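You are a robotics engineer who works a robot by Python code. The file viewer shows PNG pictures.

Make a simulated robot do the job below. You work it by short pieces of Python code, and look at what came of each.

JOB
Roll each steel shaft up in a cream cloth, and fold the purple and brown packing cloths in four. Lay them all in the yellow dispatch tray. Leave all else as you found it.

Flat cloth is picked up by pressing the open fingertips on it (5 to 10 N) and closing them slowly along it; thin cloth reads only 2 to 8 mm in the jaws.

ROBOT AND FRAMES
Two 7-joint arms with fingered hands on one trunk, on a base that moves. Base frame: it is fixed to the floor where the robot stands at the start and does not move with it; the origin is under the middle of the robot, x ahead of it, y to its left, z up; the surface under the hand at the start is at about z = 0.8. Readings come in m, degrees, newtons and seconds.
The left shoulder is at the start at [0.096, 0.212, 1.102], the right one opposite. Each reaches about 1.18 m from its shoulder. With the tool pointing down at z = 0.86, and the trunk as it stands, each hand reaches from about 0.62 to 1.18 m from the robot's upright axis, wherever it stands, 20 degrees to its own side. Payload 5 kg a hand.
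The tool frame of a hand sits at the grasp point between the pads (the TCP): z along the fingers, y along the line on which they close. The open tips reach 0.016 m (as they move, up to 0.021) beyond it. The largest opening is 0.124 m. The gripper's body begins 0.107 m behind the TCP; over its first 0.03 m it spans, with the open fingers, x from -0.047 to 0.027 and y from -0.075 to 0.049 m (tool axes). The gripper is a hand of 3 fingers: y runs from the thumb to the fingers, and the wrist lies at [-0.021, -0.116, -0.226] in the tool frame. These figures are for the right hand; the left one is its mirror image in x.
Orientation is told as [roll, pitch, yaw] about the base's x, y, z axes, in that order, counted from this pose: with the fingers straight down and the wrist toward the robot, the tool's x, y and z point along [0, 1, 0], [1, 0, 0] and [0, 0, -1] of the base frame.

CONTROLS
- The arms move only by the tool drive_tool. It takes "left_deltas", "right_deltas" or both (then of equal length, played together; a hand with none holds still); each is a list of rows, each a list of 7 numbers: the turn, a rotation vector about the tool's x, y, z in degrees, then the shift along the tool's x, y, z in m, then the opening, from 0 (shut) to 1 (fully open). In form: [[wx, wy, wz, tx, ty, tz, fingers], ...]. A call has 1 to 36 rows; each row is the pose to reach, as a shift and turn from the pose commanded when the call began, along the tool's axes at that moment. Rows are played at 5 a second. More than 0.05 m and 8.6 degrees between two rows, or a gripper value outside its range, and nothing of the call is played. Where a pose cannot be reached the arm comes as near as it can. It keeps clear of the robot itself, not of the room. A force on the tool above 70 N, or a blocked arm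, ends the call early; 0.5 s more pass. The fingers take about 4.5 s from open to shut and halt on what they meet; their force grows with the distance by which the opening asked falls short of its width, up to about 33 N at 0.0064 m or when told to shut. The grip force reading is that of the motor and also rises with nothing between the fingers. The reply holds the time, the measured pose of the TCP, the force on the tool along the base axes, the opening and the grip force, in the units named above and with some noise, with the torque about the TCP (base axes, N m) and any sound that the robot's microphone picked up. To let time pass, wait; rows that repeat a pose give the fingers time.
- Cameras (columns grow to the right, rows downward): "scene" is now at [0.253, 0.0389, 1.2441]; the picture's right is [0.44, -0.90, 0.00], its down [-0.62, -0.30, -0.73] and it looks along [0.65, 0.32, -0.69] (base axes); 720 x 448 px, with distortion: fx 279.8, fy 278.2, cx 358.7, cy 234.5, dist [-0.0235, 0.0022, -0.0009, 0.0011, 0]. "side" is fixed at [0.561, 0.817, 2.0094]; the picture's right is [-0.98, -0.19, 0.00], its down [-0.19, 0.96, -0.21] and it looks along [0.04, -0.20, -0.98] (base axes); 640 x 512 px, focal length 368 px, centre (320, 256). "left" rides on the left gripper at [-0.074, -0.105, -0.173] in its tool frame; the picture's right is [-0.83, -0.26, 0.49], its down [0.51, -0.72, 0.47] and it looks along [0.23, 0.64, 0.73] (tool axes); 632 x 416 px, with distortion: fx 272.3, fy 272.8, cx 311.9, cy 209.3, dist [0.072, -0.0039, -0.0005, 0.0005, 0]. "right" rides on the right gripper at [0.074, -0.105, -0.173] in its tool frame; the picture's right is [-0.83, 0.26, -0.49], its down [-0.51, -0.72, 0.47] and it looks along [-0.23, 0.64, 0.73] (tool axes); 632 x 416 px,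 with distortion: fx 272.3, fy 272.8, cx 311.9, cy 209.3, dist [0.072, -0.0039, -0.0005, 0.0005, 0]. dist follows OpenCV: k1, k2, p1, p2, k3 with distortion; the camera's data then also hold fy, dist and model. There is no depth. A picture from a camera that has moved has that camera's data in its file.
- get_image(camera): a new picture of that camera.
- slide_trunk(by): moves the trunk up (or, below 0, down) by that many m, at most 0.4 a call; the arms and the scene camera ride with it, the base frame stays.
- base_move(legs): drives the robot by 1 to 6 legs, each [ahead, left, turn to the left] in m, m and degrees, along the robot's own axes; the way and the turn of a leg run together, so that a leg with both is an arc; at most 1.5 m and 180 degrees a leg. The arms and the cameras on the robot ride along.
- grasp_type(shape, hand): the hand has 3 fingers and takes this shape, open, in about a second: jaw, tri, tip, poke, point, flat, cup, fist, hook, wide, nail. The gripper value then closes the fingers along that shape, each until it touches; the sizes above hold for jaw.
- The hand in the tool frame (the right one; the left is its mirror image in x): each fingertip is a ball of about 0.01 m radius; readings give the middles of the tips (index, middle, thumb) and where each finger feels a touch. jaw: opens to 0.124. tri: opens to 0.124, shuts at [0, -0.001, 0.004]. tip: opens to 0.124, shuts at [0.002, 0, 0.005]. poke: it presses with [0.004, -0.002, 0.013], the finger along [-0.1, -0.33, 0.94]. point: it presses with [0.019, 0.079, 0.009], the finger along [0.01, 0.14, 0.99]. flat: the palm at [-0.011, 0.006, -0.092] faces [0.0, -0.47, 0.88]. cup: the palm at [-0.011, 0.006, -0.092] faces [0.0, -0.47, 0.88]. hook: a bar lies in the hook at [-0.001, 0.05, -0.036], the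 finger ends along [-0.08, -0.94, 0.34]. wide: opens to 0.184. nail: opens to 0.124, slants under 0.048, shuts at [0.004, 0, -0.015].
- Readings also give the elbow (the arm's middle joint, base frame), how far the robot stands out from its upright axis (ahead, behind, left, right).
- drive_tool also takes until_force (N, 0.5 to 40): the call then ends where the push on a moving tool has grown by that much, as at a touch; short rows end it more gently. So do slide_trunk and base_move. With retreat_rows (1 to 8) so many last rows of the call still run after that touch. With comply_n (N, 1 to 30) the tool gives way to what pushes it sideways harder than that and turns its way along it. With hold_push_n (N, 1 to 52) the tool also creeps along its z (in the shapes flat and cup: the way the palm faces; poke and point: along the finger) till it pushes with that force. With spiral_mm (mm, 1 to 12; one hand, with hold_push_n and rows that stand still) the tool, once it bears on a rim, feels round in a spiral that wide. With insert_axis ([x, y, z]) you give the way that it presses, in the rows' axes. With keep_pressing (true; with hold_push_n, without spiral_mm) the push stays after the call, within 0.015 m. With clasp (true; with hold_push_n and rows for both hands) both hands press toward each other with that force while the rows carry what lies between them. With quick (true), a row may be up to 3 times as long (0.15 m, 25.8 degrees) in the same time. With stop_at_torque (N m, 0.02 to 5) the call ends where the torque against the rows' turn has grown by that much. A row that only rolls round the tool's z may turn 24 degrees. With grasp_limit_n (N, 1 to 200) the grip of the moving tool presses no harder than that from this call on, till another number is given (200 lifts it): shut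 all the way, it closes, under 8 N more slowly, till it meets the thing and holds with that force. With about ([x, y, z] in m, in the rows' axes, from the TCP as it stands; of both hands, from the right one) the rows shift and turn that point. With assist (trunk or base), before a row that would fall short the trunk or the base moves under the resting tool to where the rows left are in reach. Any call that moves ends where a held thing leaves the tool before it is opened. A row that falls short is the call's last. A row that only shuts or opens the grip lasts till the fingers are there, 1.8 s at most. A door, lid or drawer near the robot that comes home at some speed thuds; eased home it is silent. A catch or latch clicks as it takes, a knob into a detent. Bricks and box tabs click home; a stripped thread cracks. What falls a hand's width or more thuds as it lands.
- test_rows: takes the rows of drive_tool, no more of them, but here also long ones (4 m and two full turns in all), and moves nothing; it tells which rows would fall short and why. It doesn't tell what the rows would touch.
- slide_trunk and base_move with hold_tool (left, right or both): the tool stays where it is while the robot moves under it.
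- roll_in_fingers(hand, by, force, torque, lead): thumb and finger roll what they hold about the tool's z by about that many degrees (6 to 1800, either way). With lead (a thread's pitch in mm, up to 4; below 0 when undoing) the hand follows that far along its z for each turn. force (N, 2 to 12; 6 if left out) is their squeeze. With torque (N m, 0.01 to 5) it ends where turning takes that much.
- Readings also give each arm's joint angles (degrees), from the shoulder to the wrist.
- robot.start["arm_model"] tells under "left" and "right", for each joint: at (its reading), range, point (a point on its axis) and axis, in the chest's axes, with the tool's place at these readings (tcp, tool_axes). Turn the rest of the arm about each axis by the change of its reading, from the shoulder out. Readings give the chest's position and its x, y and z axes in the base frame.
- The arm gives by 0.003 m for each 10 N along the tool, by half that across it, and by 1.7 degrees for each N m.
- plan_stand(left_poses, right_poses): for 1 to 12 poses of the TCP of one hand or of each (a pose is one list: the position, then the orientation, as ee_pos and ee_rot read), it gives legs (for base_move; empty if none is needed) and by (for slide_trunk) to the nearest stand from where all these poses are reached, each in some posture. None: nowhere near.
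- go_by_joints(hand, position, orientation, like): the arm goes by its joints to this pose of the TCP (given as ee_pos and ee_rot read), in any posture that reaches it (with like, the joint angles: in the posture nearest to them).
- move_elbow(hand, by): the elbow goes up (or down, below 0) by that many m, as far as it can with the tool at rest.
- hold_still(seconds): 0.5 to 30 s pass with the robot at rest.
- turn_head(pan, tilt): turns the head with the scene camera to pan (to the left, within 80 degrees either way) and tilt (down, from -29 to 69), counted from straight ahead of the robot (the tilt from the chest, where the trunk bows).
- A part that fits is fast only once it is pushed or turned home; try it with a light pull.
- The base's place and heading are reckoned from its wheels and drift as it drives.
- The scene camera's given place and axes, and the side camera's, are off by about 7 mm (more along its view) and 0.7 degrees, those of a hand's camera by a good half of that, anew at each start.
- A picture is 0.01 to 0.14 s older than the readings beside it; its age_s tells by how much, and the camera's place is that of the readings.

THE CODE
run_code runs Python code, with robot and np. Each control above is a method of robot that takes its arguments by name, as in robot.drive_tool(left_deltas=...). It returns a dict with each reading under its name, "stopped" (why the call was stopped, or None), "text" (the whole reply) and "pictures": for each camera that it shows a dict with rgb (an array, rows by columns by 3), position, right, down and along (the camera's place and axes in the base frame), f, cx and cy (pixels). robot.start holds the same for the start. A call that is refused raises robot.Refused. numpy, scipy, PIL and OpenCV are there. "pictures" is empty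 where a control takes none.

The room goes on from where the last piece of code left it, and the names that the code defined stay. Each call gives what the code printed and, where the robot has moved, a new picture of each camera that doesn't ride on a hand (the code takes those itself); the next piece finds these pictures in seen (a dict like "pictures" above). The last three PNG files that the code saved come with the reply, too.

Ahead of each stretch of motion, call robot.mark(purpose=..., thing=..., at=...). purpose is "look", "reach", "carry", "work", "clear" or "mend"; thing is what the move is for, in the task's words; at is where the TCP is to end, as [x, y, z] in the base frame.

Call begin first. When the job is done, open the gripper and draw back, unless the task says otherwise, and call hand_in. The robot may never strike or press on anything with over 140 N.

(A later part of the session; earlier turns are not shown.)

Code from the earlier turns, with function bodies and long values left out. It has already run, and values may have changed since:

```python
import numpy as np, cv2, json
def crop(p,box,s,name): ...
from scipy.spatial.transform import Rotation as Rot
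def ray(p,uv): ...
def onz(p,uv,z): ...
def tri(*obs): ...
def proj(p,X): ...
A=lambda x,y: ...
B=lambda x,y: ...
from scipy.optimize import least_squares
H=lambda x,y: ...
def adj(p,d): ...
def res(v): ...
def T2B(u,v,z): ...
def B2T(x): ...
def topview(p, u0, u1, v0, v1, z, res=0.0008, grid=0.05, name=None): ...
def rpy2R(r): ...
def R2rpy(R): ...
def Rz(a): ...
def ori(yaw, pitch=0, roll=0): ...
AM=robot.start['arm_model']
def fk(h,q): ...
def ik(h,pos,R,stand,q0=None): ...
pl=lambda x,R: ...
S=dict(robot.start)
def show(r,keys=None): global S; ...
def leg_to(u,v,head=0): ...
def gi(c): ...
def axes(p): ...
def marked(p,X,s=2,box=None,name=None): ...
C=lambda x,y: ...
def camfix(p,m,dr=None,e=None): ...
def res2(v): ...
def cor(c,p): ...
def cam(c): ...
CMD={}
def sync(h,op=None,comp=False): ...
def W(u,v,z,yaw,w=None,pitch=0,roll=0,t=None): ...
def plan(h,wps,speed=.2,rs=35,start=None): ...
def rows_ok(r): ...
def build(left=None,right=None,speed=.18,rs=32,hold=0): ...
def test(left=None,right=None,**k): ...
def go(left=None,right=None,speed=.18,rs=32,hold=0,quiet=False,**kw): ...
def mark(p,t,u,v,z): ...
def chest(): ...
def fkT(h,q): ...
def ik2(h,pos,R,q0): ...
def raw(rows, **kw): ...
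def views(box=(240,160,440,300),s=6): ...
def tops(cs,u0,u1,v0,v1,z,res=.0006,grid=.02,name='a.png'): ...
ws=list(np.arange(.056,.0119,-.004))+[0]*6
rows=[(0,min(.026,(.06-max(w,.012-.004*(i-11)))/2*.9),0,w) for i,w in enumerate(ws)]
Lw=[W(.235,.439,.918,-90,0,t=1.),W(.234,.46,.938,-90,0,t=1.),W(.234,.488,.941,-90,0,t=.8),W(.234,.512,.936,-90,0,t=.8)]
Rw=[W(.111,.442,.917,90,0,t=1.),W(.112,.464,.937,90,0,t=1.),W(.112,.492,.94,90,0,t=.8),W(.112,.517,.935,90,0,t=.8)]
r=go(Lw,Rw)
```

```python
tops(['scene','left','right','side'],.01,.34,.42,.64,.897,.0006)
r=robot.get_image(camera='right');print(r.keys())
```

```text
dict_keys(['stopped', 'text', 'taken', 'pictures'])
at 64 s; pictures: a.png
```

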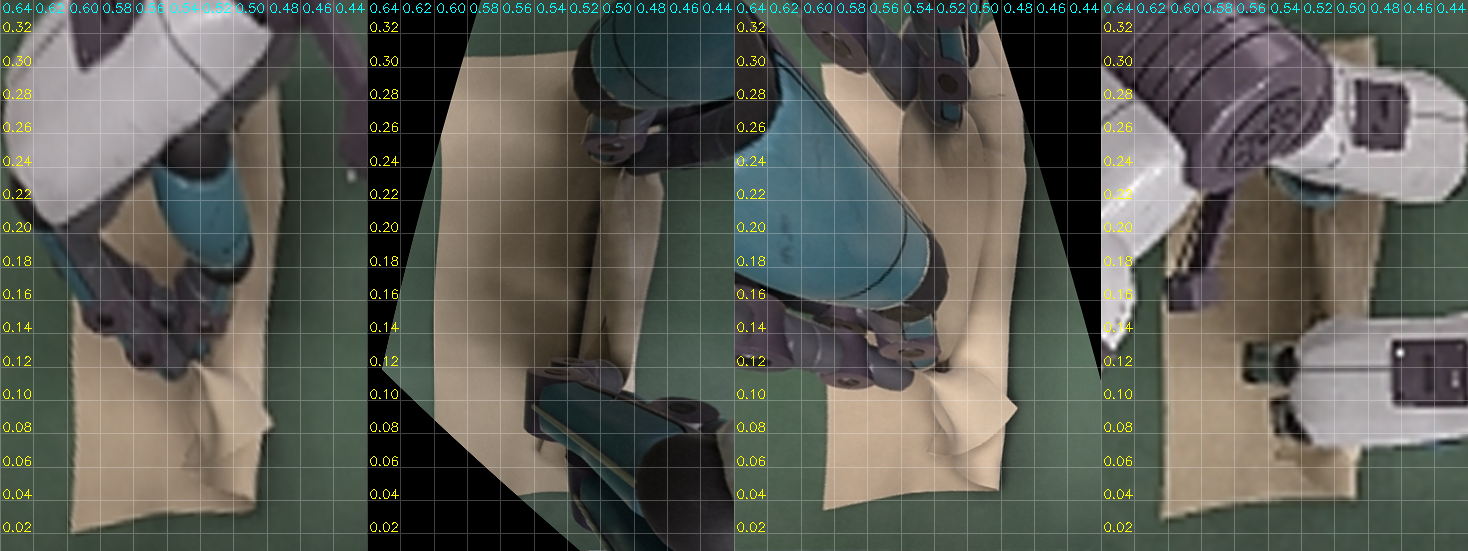

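```python
Lw=[W(.234,.530,.927,-90,0,t=1.)];Rw=[W(.112,.531,.927,90,0,t=1.)]
r=go(Lw,Rw)
Lw=[W(.234,.531,.927,-90,.035,t=.2),W(.234,.552,.927,-90,.035,t=1.6)]
Rw=[W(.112,.532,.927,90,.035,t=.2),W(.112,.553,.927,90,.035,t=1.6)]
r=go(Lw,Rw,hold=1)
views()
```

```text
t 68.9 stopped: None
left T [0.2358 0.5302 0.9254] rot [  0.1      0.     -90.0202] F [-0.2, -0.2, -0.3] w 0.0031 gf 33.2 q [91.1, 49.2, -66.6, 99.4, 101.0, -69.8, -47.9] el [-0.0761  0.937   1.1141]
right T [0.1128 0.5295 0.9263] rot [ 0.      0.     89.7798] F [-0.2, 0.1, 0.1] w 0.0 gf 33.0 q [87.8, 25.2, -69.0, 111.6, 75.1, -69.6, -11.3] el [ 0.0178 -0.0004  1.0431]
   left joints allow a turn about the tool's z of [140.0, -70.0]
   right joints allow a turn about the tool's z of [150.0, -90.0]
t 71.1 stopped: None
left T [0.2354 0.5515 0.9251] rot [  0.1     -0.1    -90.0202] F [0.1, -0.5, -0.4] w 0.0338 gf 0.1 q [90.9, 50.9, -66.7, 99.0, 102.4, -70.0, -50.0] el [-0.0852  0.9467  1.119 ]
right T [0.1126 0.5527 0.9256] rot [ 0.      0.     89.7798] F [0.1, -0.2, -0.3] w 0.0362 gf 0.2 q [88.0, 22.6, -69.6, 109.9, 73.9, -69.6, -10.3] el [0.0249 0.0209 1.0421]
   left joints allow a turn about the tool's z of [140.0, -70.0]
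   right joints allow a turn about the tool's z of [150.0, -90.0]
at 71 s; pictures: scene, side, a.png, b.png, c.png
```

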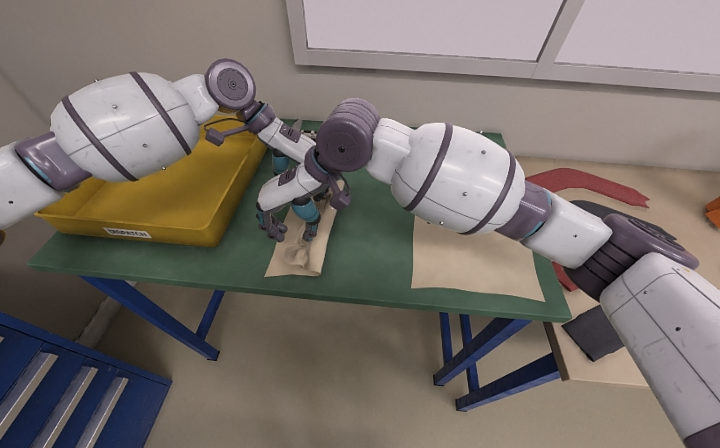

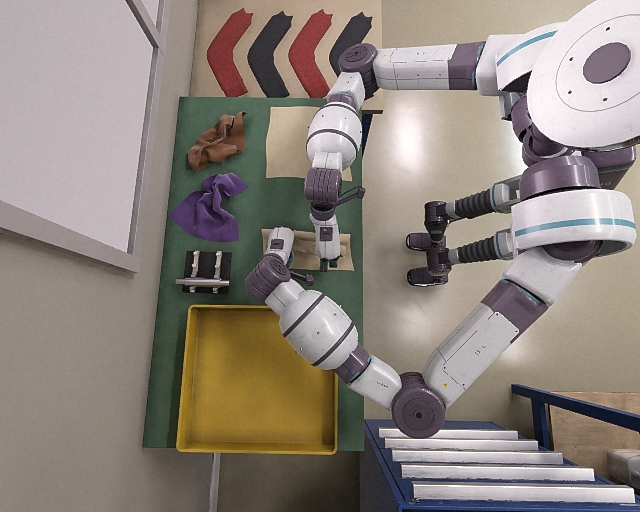

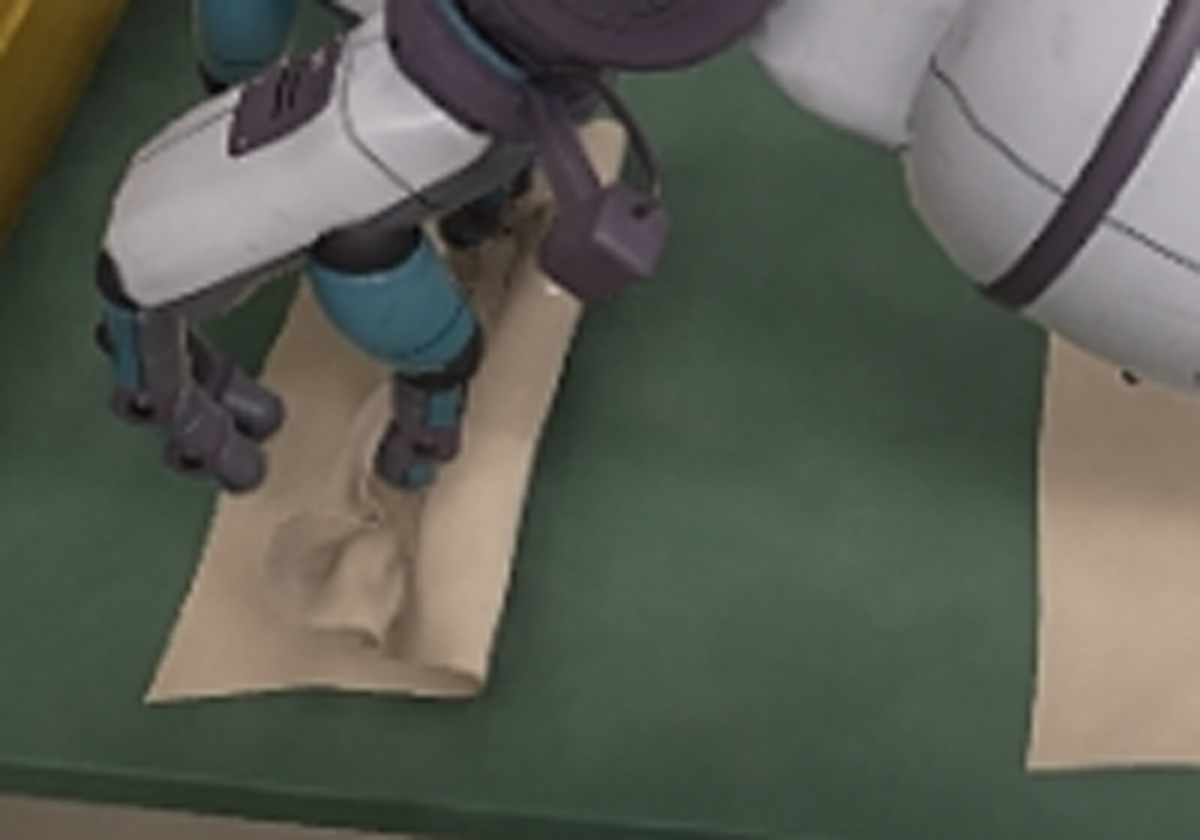

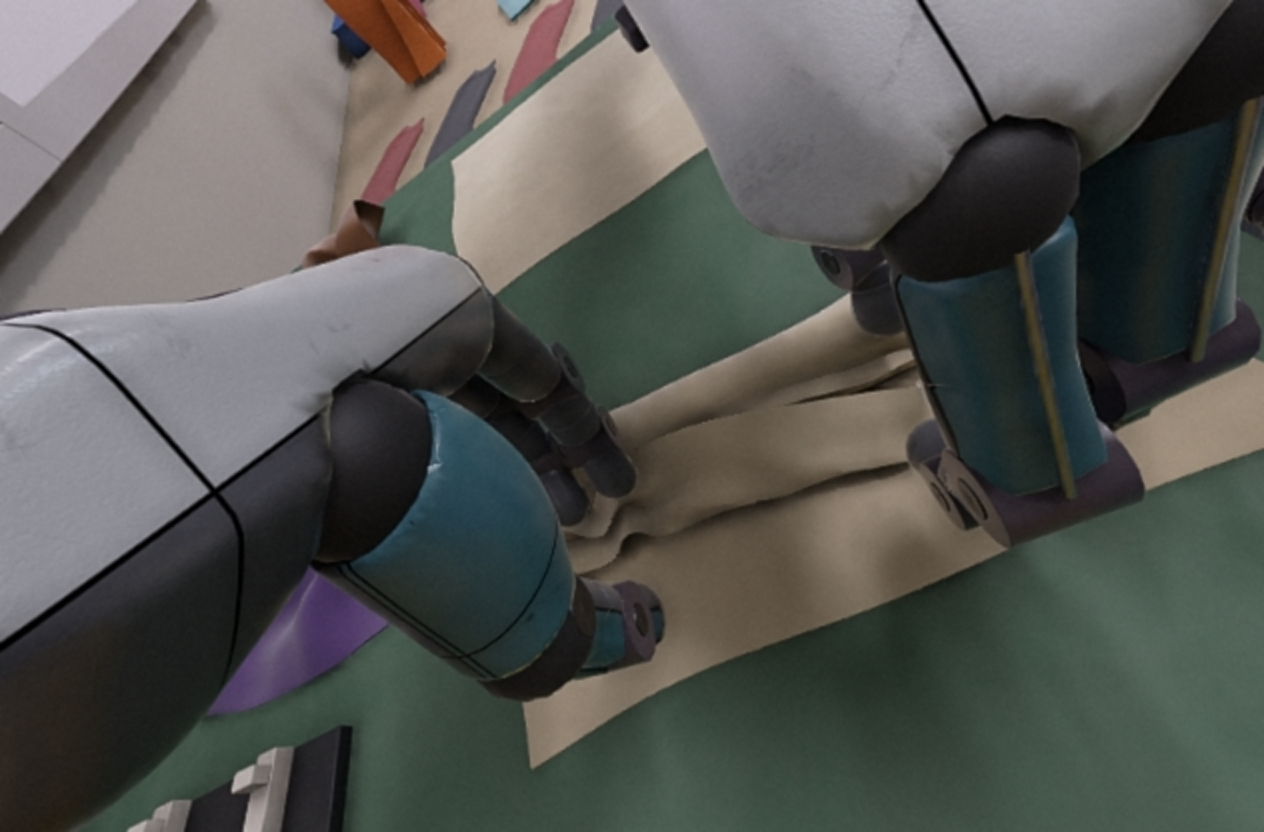

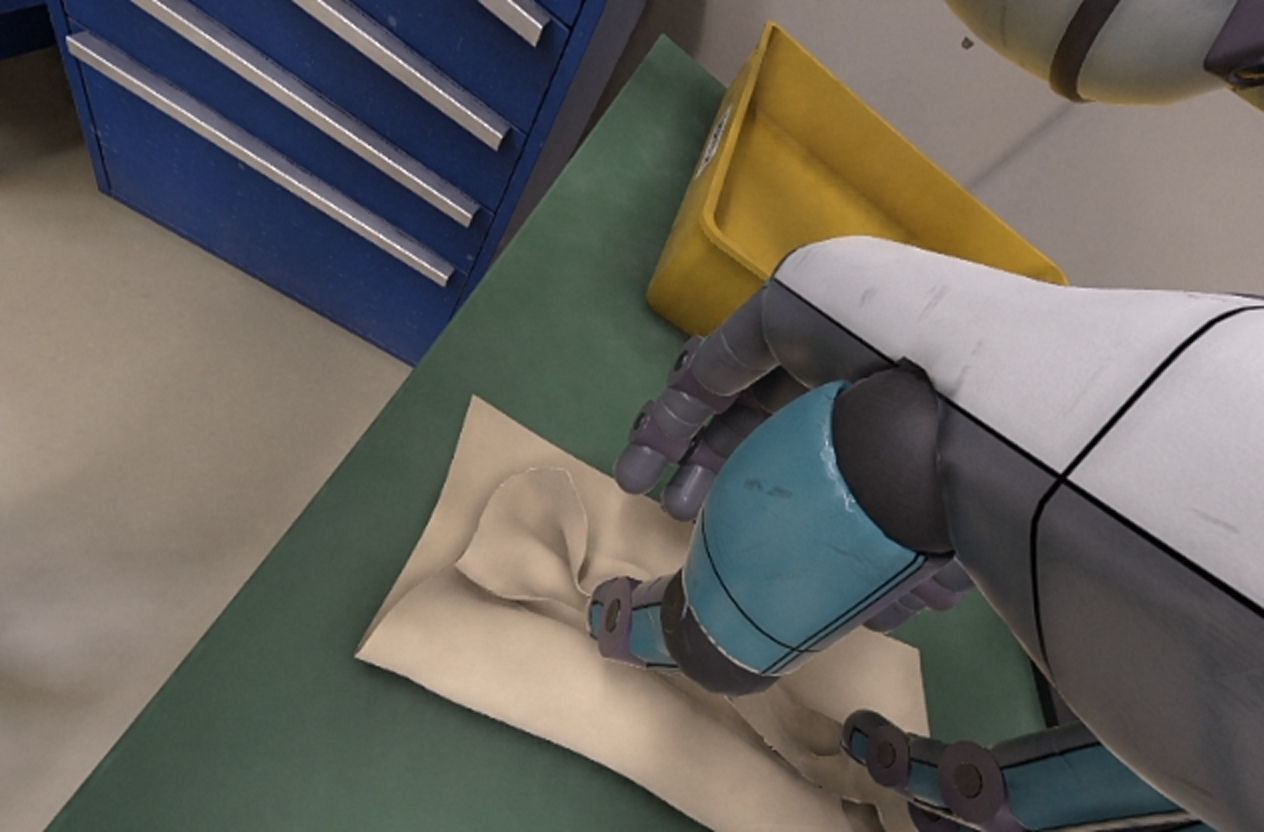

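```python
mark('reach','shaft in cream cloth',.168,.445,.845)
Lw=[W(.232,.565,.965,-90,.045,t=.8),W(.20,.68,1.03,-90,.065,t=1.4)]
Rw=[W(.113,.548,.96,90,.05,t=.8),W(.165,.445,.965,88,.085,pitch=-28,t=1.4)]
test(Lw,Rw)
r=go(Lw,Rw)
r=robot.grasp_type(shape='flat',hand='right');show(r);print(r['text'])
marked(cam('scene'),None,4,(230,130,500,310),'a.png');marked(cam('left'),None,2,None,'b.png');marked(cam('right'),None,2,None,'c.png');
```

```text
11 rows: every row is in reach
left fingertips at the last pose, as now bent (base frame): [[0.648, 0.681, 1.024], [0.672, 0.685, 1.024], [0.646, 0.738, 1.025]]
right fingertips at the last pose, as now bent (base frame): [[0.645, 0.495, 0.972], [0.669, 0.498, 0.972], [0.661, 0.447, 0.947]]
t 73.9 stopped: None
left T [0.2013 0.6799 1.0289] rot [  0.2     -0.1    -90.0202] F [-0.2, -0.3, -0.8] w 0.0632 gf 0.0 q [94.3, 63.4, -60.0, 101.3, 112.6, -79.9, -55.6] el [-0.1563  1.0103  1.1708]
right T [0.1648 0.4435 0.9642] rot [ -0.2    -28.3     87.6798] F [0.0, -0.2, -0.3] w 0.0823 gf 0.0 q [72.8, 38.9, -51.4, 111.3, 97.3, -51.7, -38.7] el [-0.0832 -0.105   0.9919]
   left joints allow a turn about the tool's z of [130.0, -200.0]
   right joints allow a turn about the tool's z of [170.0, -160.0]
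t 74.8 stopped: None
left T [0.201  0.6798 1.0284] rot [  0.       0.1    -90.0202] F [0.1, -0.4, -0.4] w 0.0634 gf 0.1 q [94.3, 63.4, -60.0, 101.4, 112.5, -80.1, -55.4] el [-0.1563  1.0103  1.1708]
right T [0.166  0.4438 0.9639] rot [ -0.1    -28.1     87.6798] F [0.1, 0.4, 0.2] w 0.119 gf 0.1 q [72.9, 38.8, -51.5, 111.2, 97.3, -51.8, -38.5] el [-0.082  -0.1054  0.993 ]
time_s: 74.8
left_ee_pos: [0.6507, 0.7086, 1.0284]
left_ee_rot: [0.0, 0.1, -79.9]
left_ft_force: [0.1, -0.4, -0.4]
left_ft_torque: [0.02, 0.02, -0.02]
left_grip_width: 0.0634
left_grip_force: 0.1
left_shape: jaw
left_fingertips: [[-0.0098, 0.0421, 0.0046], [0.0161, 0.042, 0.0056], [0.0001, -0.0434, 0.0041]]
left_joint angles: [94.3, 63.4, -60.0, 101.4, 112.5, -80.1, -55.4]
left_elbow: [0.2409, 0.9711, 1.1708]
right_ee_pos: [0.6577, 0.4701, 0.9639]
right_ee_rot: [-0.1, -28.1, 97.8]
right_ft_force: [0.1, 0.4, 0.2]
right_ft_torque: [-0.03, 0.02, -0.02]
right_grip_width: 0.119
right_grip_force: 0.1
right_shape: flat
right_fingertips: [[0.0155, 0.1127, -0.0234], [-0.0149, 0.128, -0.021], [0.0557, 0.0666, -0.0557]]
right_joint angles: [72.9, 38.8, -51.5, 111.2, 97.3, -51.8, -38.5]
right_elbow: [0.5101, -0.1141, 0.993]
trunk travel left (down, up): [-0.44, 0.123]
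robot x, y, heading: [0.0611, 0.3035, 10.7]
stands out: [0.74, 0.26, 0.72, 0.58]
chest position: [0.1105, 0.3101, 1.2552]
chest axes: [[0.8791, 0.1629, -0.4479], [-0.1822, 0.9833, 0.0], [0.4404, 0.0816, 0.8941]]
head pan, tilt: [5.1, 52.0]
at 75 s; pictures: scene, side, a.png, b.png, c.png
```

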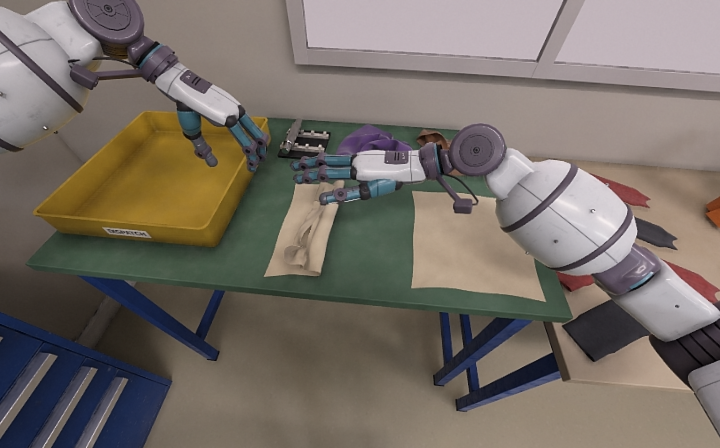

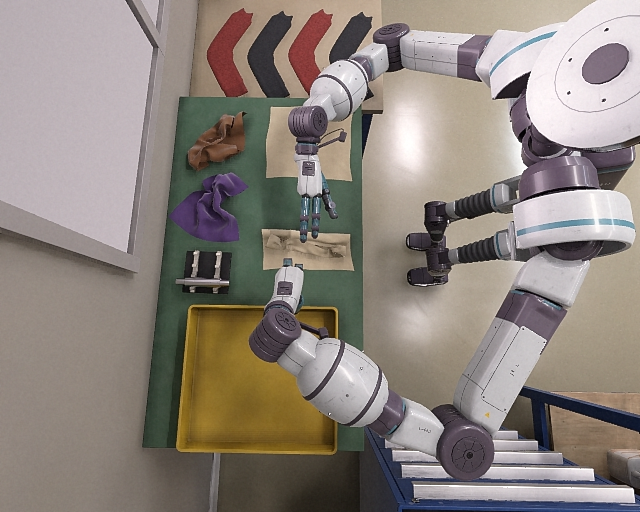

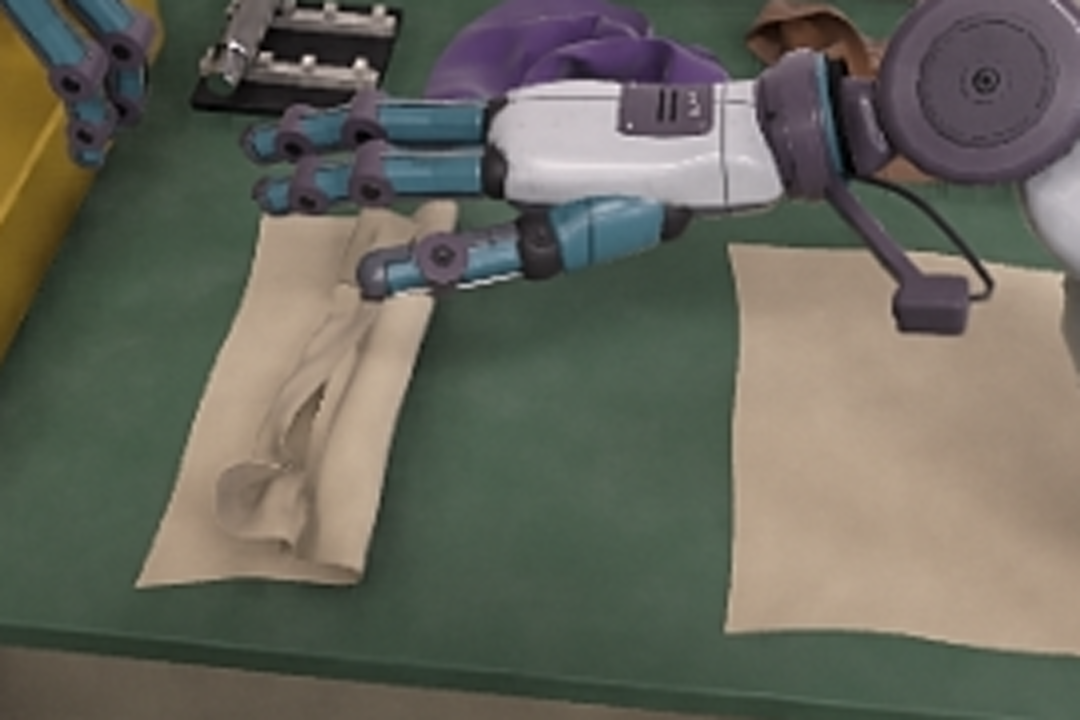

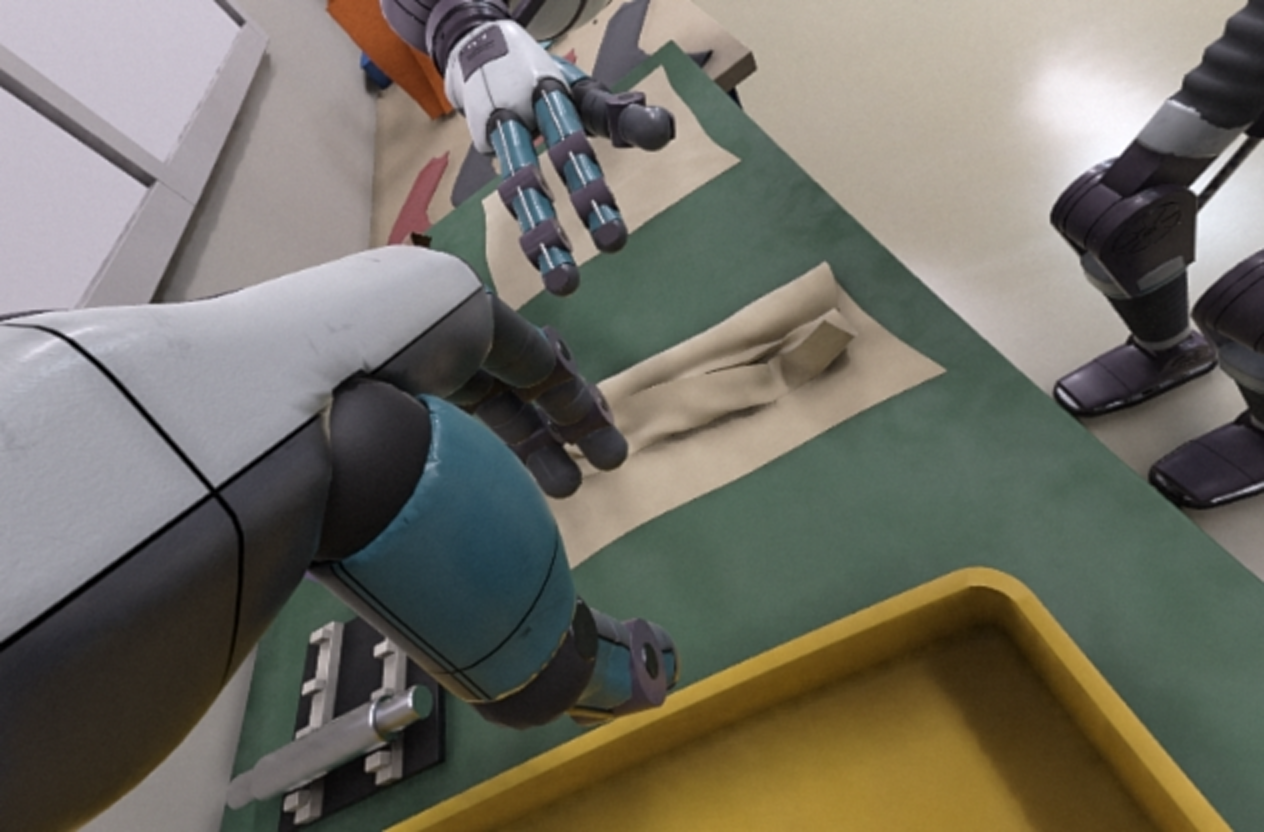

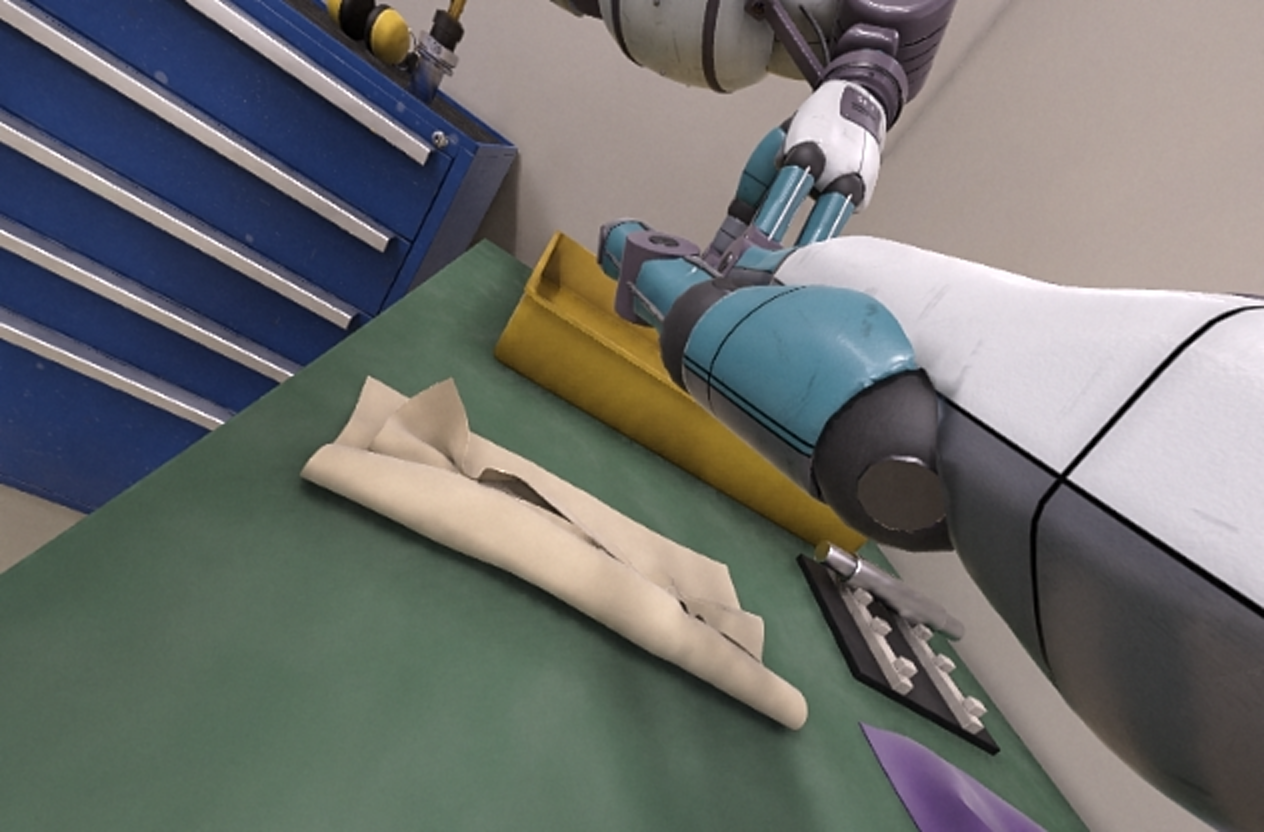

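```python
def ik_el(h,pos,R,q0,ez):
    rg=np.array(AM[h]['range'])
    def r(q):
        x,Rx,pp=fkT(h,q);return np.r_[(x-pos)*1000,np.degrees(Rot.from_matrix(Rx@R.T).as_rotvec())*3,(pp[3][2]-ez)*20]
    s=least_squares(r,np.clip(q0,rg[:,0]+1,rg[:,1]-1),bounds=(rg[:,0],rg[:,1]));return s.x,np.abs(s.fun[:6]).max(),[B2T(x) for x in fkT(h,s.x)[2][[3,5]]]
q=np.array(S['right_joint angles'])
for v in (.37,.47,.59):
    for ez in (.92,1.0,1.08,1.15):
        w=W(.18,v,.848,88,pitch=-28);a=ik_el('right',w['p'],w['R'],q,ez);print(v,ez,np.round(a[0]),round(a[1],2),a[2])
tops(['scene','left','right','side'],.01,.34,.42,.64,.897,.0006)
```

```text
0.37 0.92 [ 57.  37. -39. 103.  99. -60. -57.] 0.0 [array([-0.1565, -0.0995,  0.92  ]), array([0.1941, 0.1614, 0.9928])]
0.37 1.0 [ 70.  46. -59. 103. 112. -47. -61.] 0.0 [array([-0.1221, -0.1488,  1.    ]), array([0.1941, 0.1614, 0.9928])]
0.37 1.08 [ 86.  50. -81. 103. 128. -36. -71.] 0.0 [array([-0.0872, -0.1696,  1.08  ]), array([0.1941, 0.1614, 0.9928])]
0.37 1.15 [ 101.   50. -101.  103.  148.  -29.  -85.] 0.0 [array([-0.0564, -0.1685,  1.15  ]), array([0.1941, 0.1614, 0.9928])]
0.47 0.92 [ 63.  31. -49. 102.  93. -53. -50.] 0.0 [array([-0.1099, -0.0526,  0.92  ]), array([0.1941, 0.2614, 0.9928])]
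0.47 1.0 [ 76.  38. -68. 102. 105. -40. -52.] 0.0 [array([-0.0679, -0.0958,  1.    ]), array([0.1941, 0.2614, 0.9928])]
0.47 1.08 [ 91.  41. -87. 102. 121. -28. -61.] 0.0 [array([-0.0304, -0.1105,  1.08  ]), array([0.1941, 0.2614, 0.9928])]
0.47 1.15 [ 104.   40. -104.  102.  146.  -20.  -79.] 0.0 [array([-0.0005, -0.1043,  1.15  ]), array([0.1941, 0.2614, 0.9928])]
0.59 0.92 [ 69.  21. -57.  97.  85. -48. -42.] 0.0 [array([-0.0609,  0.0264,  0.92  ]), array([0.1941, 0.3814, 0.9928])]
0.59 1.0 [ 82.  27. -75.  97.  96. -34. -42.] 0.0 [array([-0.0121, -0.0107,  1.    ]), array([0.1941, 0.3814, 0.9928])]
0.59 1.08 [ 95.  28. -92.  97. 112. -22. -48.] 0.0 [array([ 0.0263, -0.0193,  1.08  ]), array([0.1941, 0.3814, 0.9928])]
0.59 1.15 [ 105.   26. -107.   97.  141.  -13.  -69.] 0.0 [array([ 0.053 , -0.0081,  1.15  ]), array([0.1941, 0.3814, 0.9928])]
at 75 s; pictures: a.png
```

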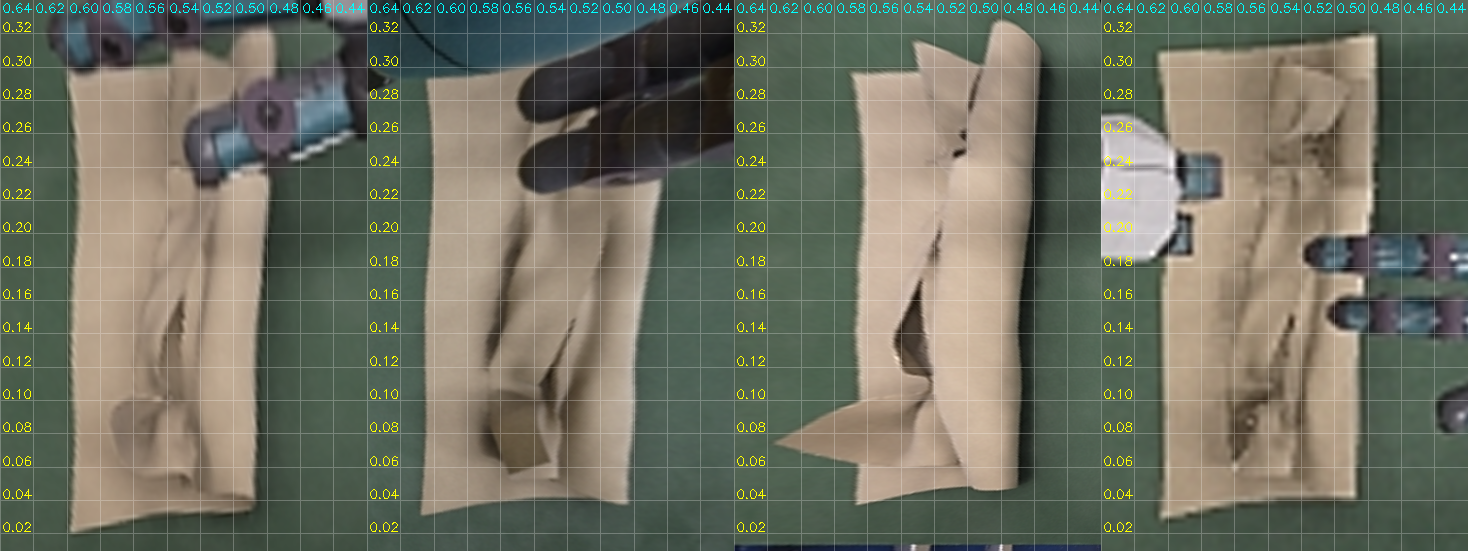

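```python
r=robot.move_elbow(hand='right',by=0.15);show(r)
CMD['right'][2]=1.
r=go(right=[W(.18,.465,.872,87,.124,pitch=-28,t=1.2)])
marked(cam('scene'),None,4,(230,130,500,310),'a.png');marked(cam('left'),None,2,None,'b.png');marked(cam('right'),None,2,None,'c.png');
```

```text
t 76.5 stopped: None
left T [0.2014 0.6799 1.0284] rot [  0.       0.1    -90.0202] F [0.2, -0.2, -0.5] w 0.0634 gf 0.1 q [95.2, 63.6, -61.2, 101.4, 112.9, -79.7, -55.6] el [-0.1563  1.0102  1.1739]
right T [0.1658 0.4442 0.9631] rot [ -0.2    -28.1     88.0798] F [0.0, 0.5, 0.0] w 0.119 gf 0.0 q [100.1, 46.5, -86.6, 111.0, 120.5, -30.3, -50.3] el [-0.0379 -0.1487  1.147 ]
t 78.2 stopped: None
left T [0.2016 0.6797 1.0286] rot [  0.       0.1    -90.0202] F [-0.1, -0.2, -0.3] w 0.0634 gf 0.1 q [95.2, 63.6, -61.2, 101.4, 112.8, -79.6, -55.6] el [-0.1561  1.0101  1.1749]
right T [0.1807 0.464  0.8705] rot [  0.     -28.1     87.0798] F [0.2, 0.3, 0.0] w 0.119 gf 0.0 q [92.4, 41.9, -87.2, 104.0, 120.2, -27.8, -57.8] el [-0.0319 -0.1194  1.0921]
   right joints allow a turn about the tool's z of [10.0, -160.0]
at 78 s; pictures: scene, side, a.png, b.png, c.png
```

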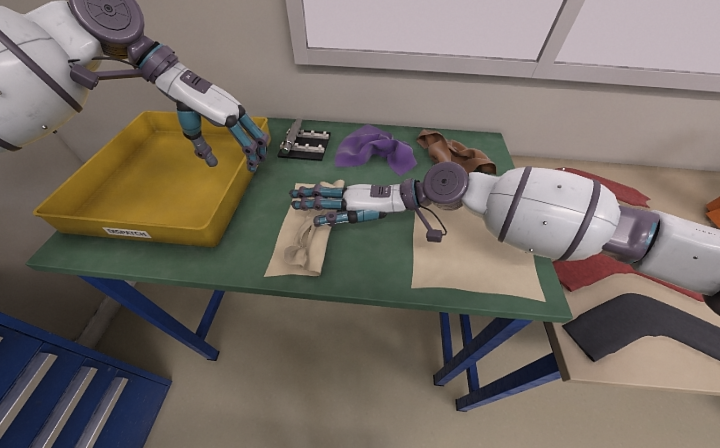

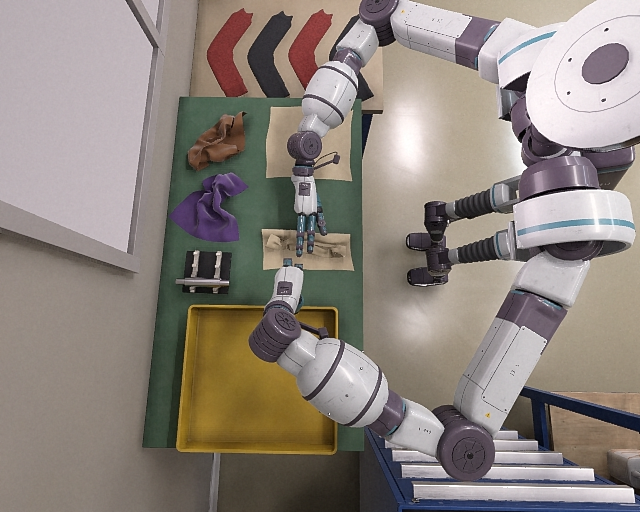

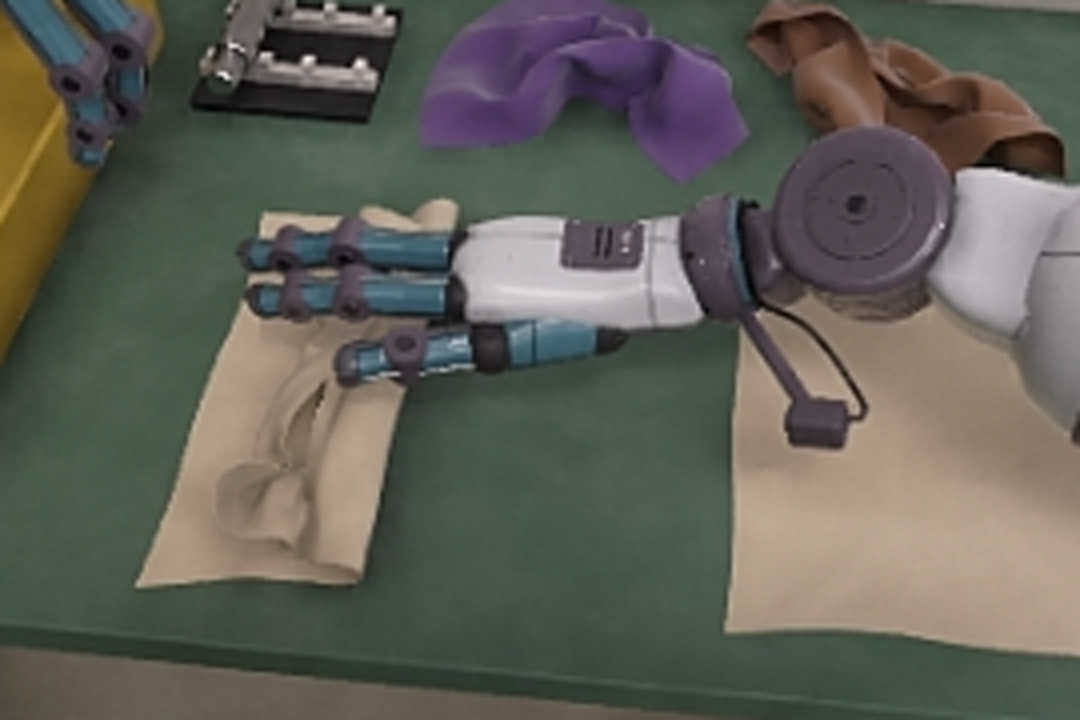

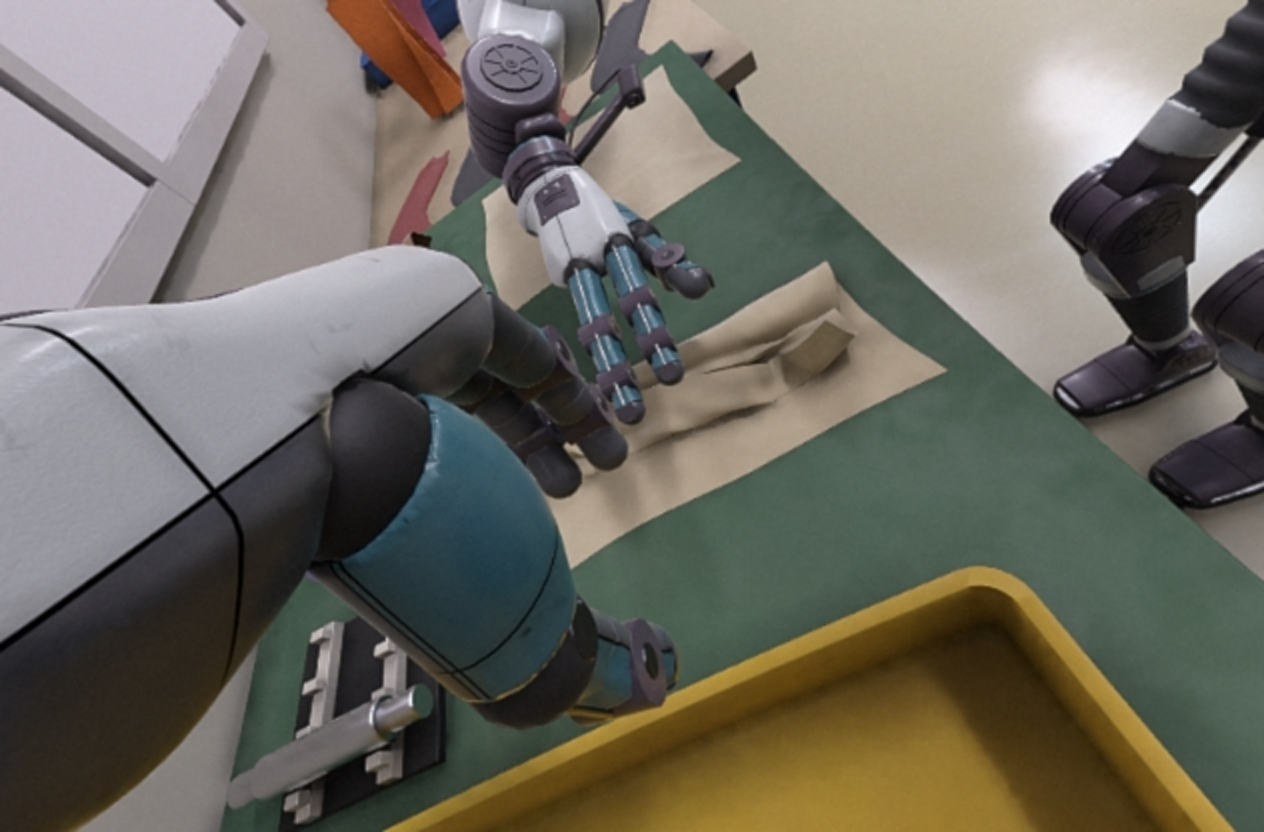

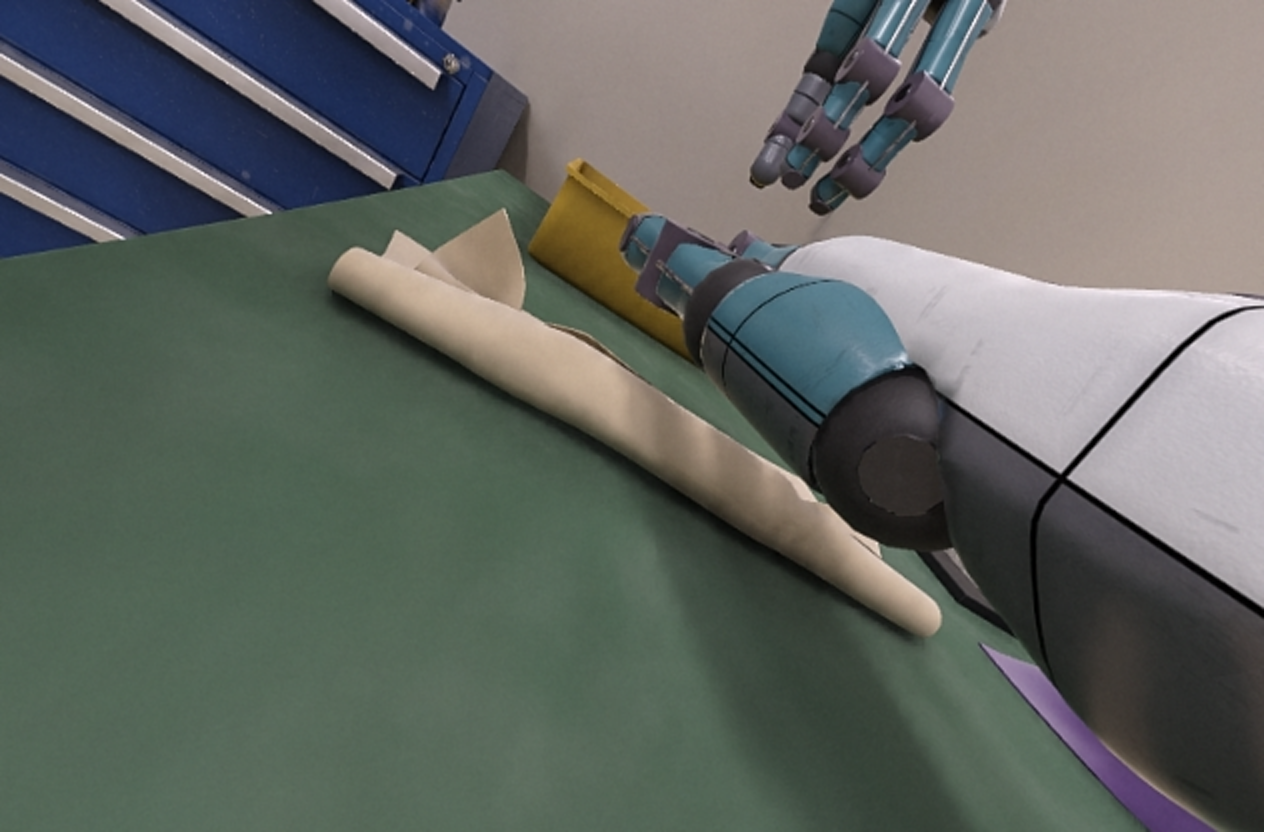

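```python
r=go(right=[W(.18,.465,.828,87,.124,pitch=-28,t=2.)],until_force=4)
print(r['right_fingertips'],r['right_ft_torque'])
marked(cam('scene'),None,6,(240,160,440,300),'a.png');marked(cam('right'),None,2,None,'c.png');
```

```text
t 80.9 stopped: stopped in row 10 (right hand): the force on the tool changed by as much as was asked; the commanded pose now lies on the row's line, as far along as the tool got
left T [0.2012 0.6798 1.0287] rot [  0.       0.1    -90.0202] F [0.1, -0.4, -0.3] w 0.0634 gf 0.0 q [95.2, 63.6, -61.2, 101.4, 112.8, -79.6, -55.6] el [-0.1561  1.0101  1.1749]
right T [0.18   0.4642 0.8329] rot [  0.2    -28.3     87.0798] F [0.2, -0.3, 2.4] w 0.119 gf 0.1 q [88.5, 40.9, -86.2, 101.4, 121.2, -27.9, -62.4] el [-0.0387 -0.1129  1.0669]
   right joints allow a turn about the tool's z of [20.0, -150.0]
   stopped in row 10 (right hand) the force on the tool changed by as much as was asked; the commanded pose now lies on the row's line, as far along as the tool got
[[0.016, 0.1179, -0.0302], [-0.015, 0.1309, -0.0238], [0.0514, 0.0704, -0.0585]] [0.09, 0.16, 0.06]
at 81 s; pictures: scene, side, a.png, c.png
```

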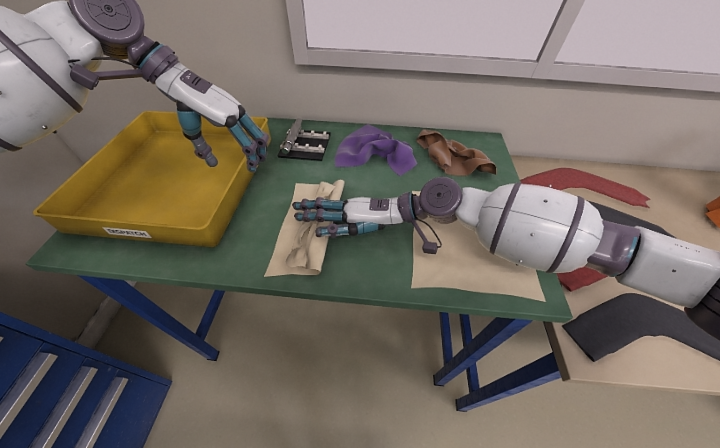

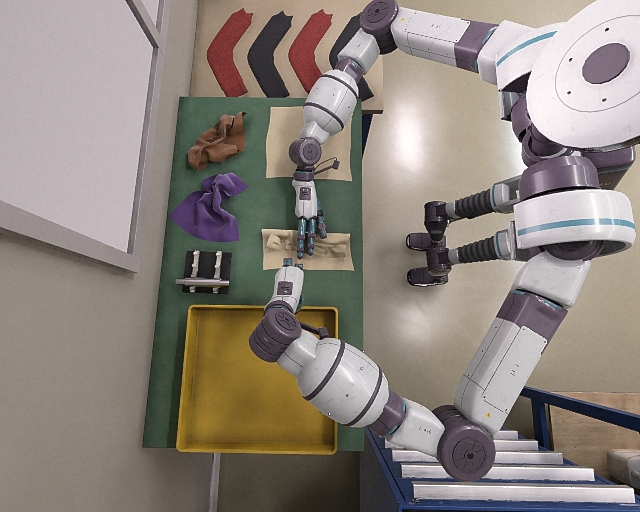

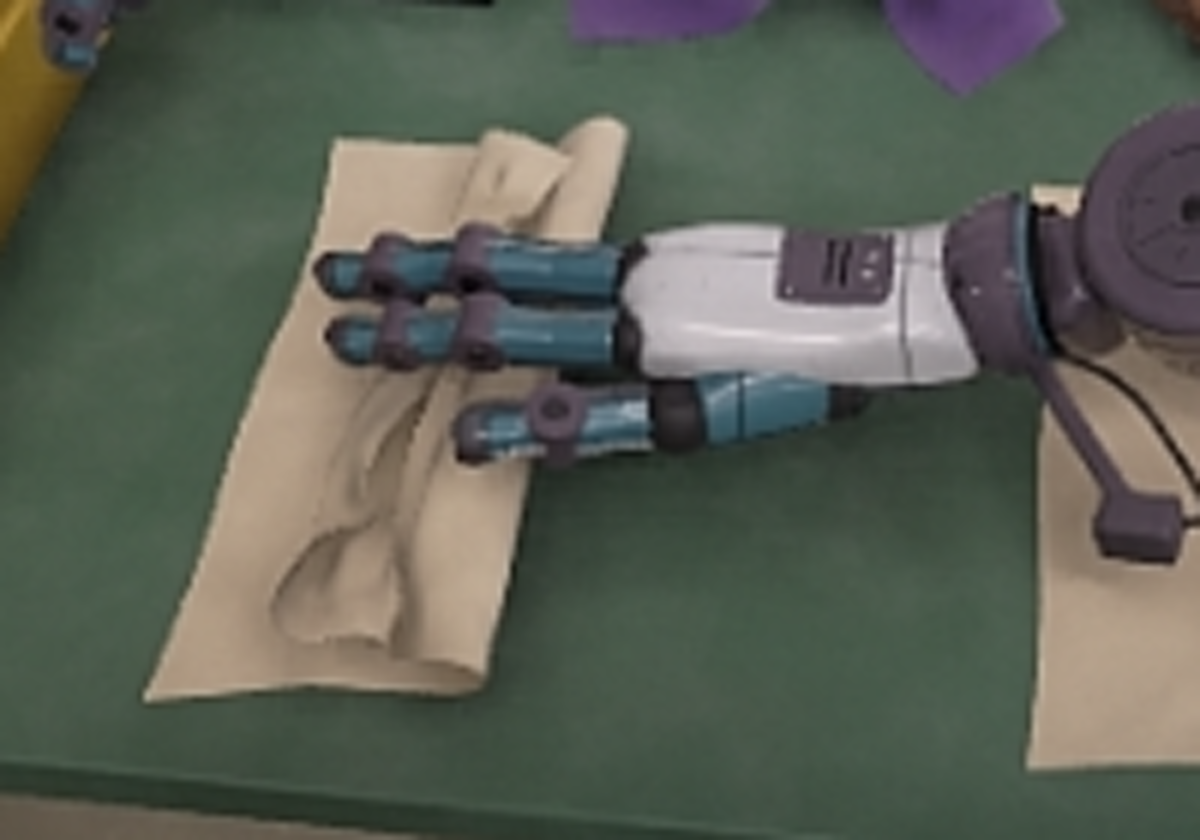

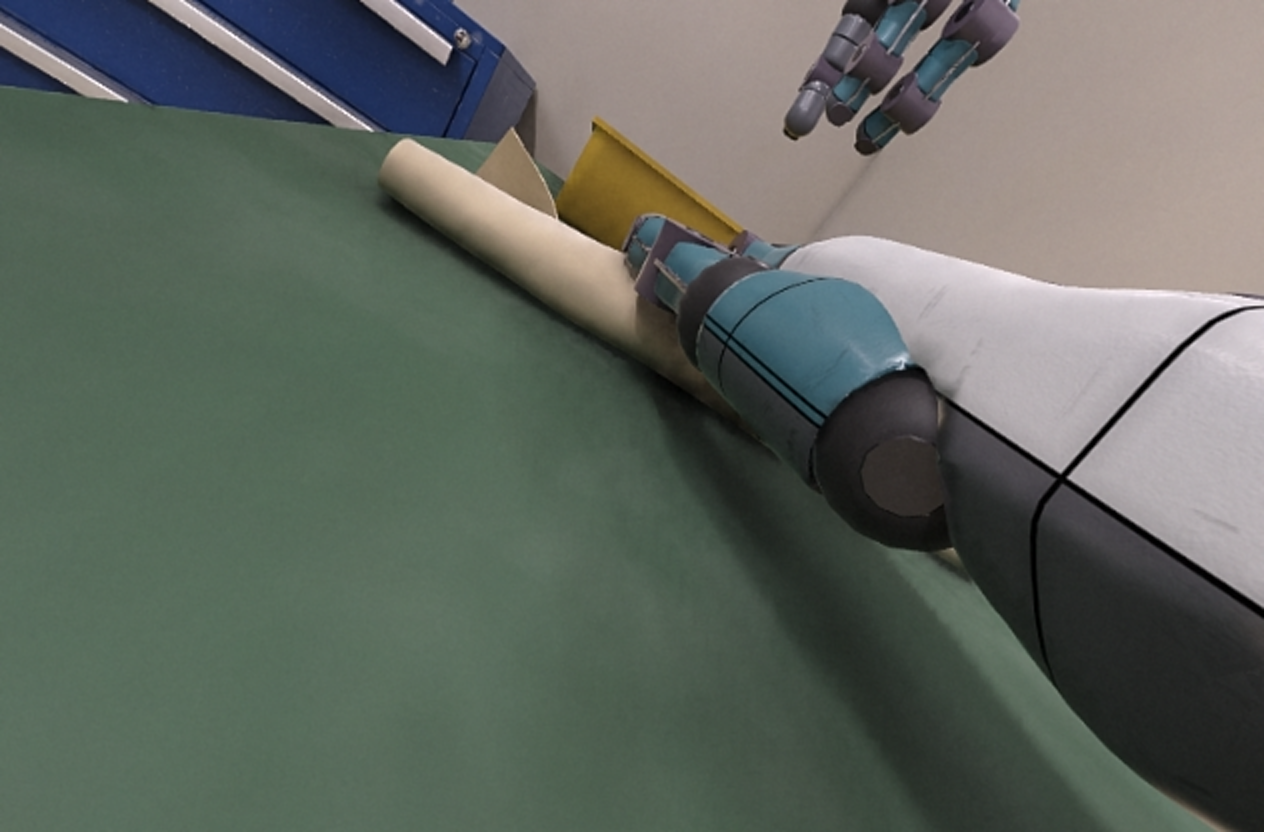

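```python
mark('work','shaft in cream cloth',.18,.59,.833)
r=go(right=[W(.177,.395,.832,87,.124,pitch=-28,t=2.)])
print(r['right_fingertips'],r['right_ft_torque'])
views()
```

```text
t 84.1 stopped: None
left T [0.2012 0.6797 1.0287] rot [  0.       0.1    -90.0202] F [0.3, -0.3, -0.8] w 0.0634 gf 0.1 q [95.0, 63.6, -61.3, 101.3, 112.8, -79.6, -55.7] el [-0.1575  1.0103  1.1749]
right T [0.1771 0.3953 0.8331] rot [  0.     -28.3     87.0798] F [-0.3, 0.4, 1.6] w 0.119 gf 0.2 q [84.7, 47.5, -81.5, 102.8, 125.1, -32.8, -68.8] el [-0.0799 -0.1555  1.0681]
   right joints allow a turn about the tool's z of [20.0, -150.0]
[[0.017, 0.119, -0.0308], [-0.015, 0.1309, -0.0238], [0.0521, 0.0688, -0.0579]] [0.13, 0.05, 0.0]
at 85 s; pictures: scene, side, a.png, b.png, c.png
```

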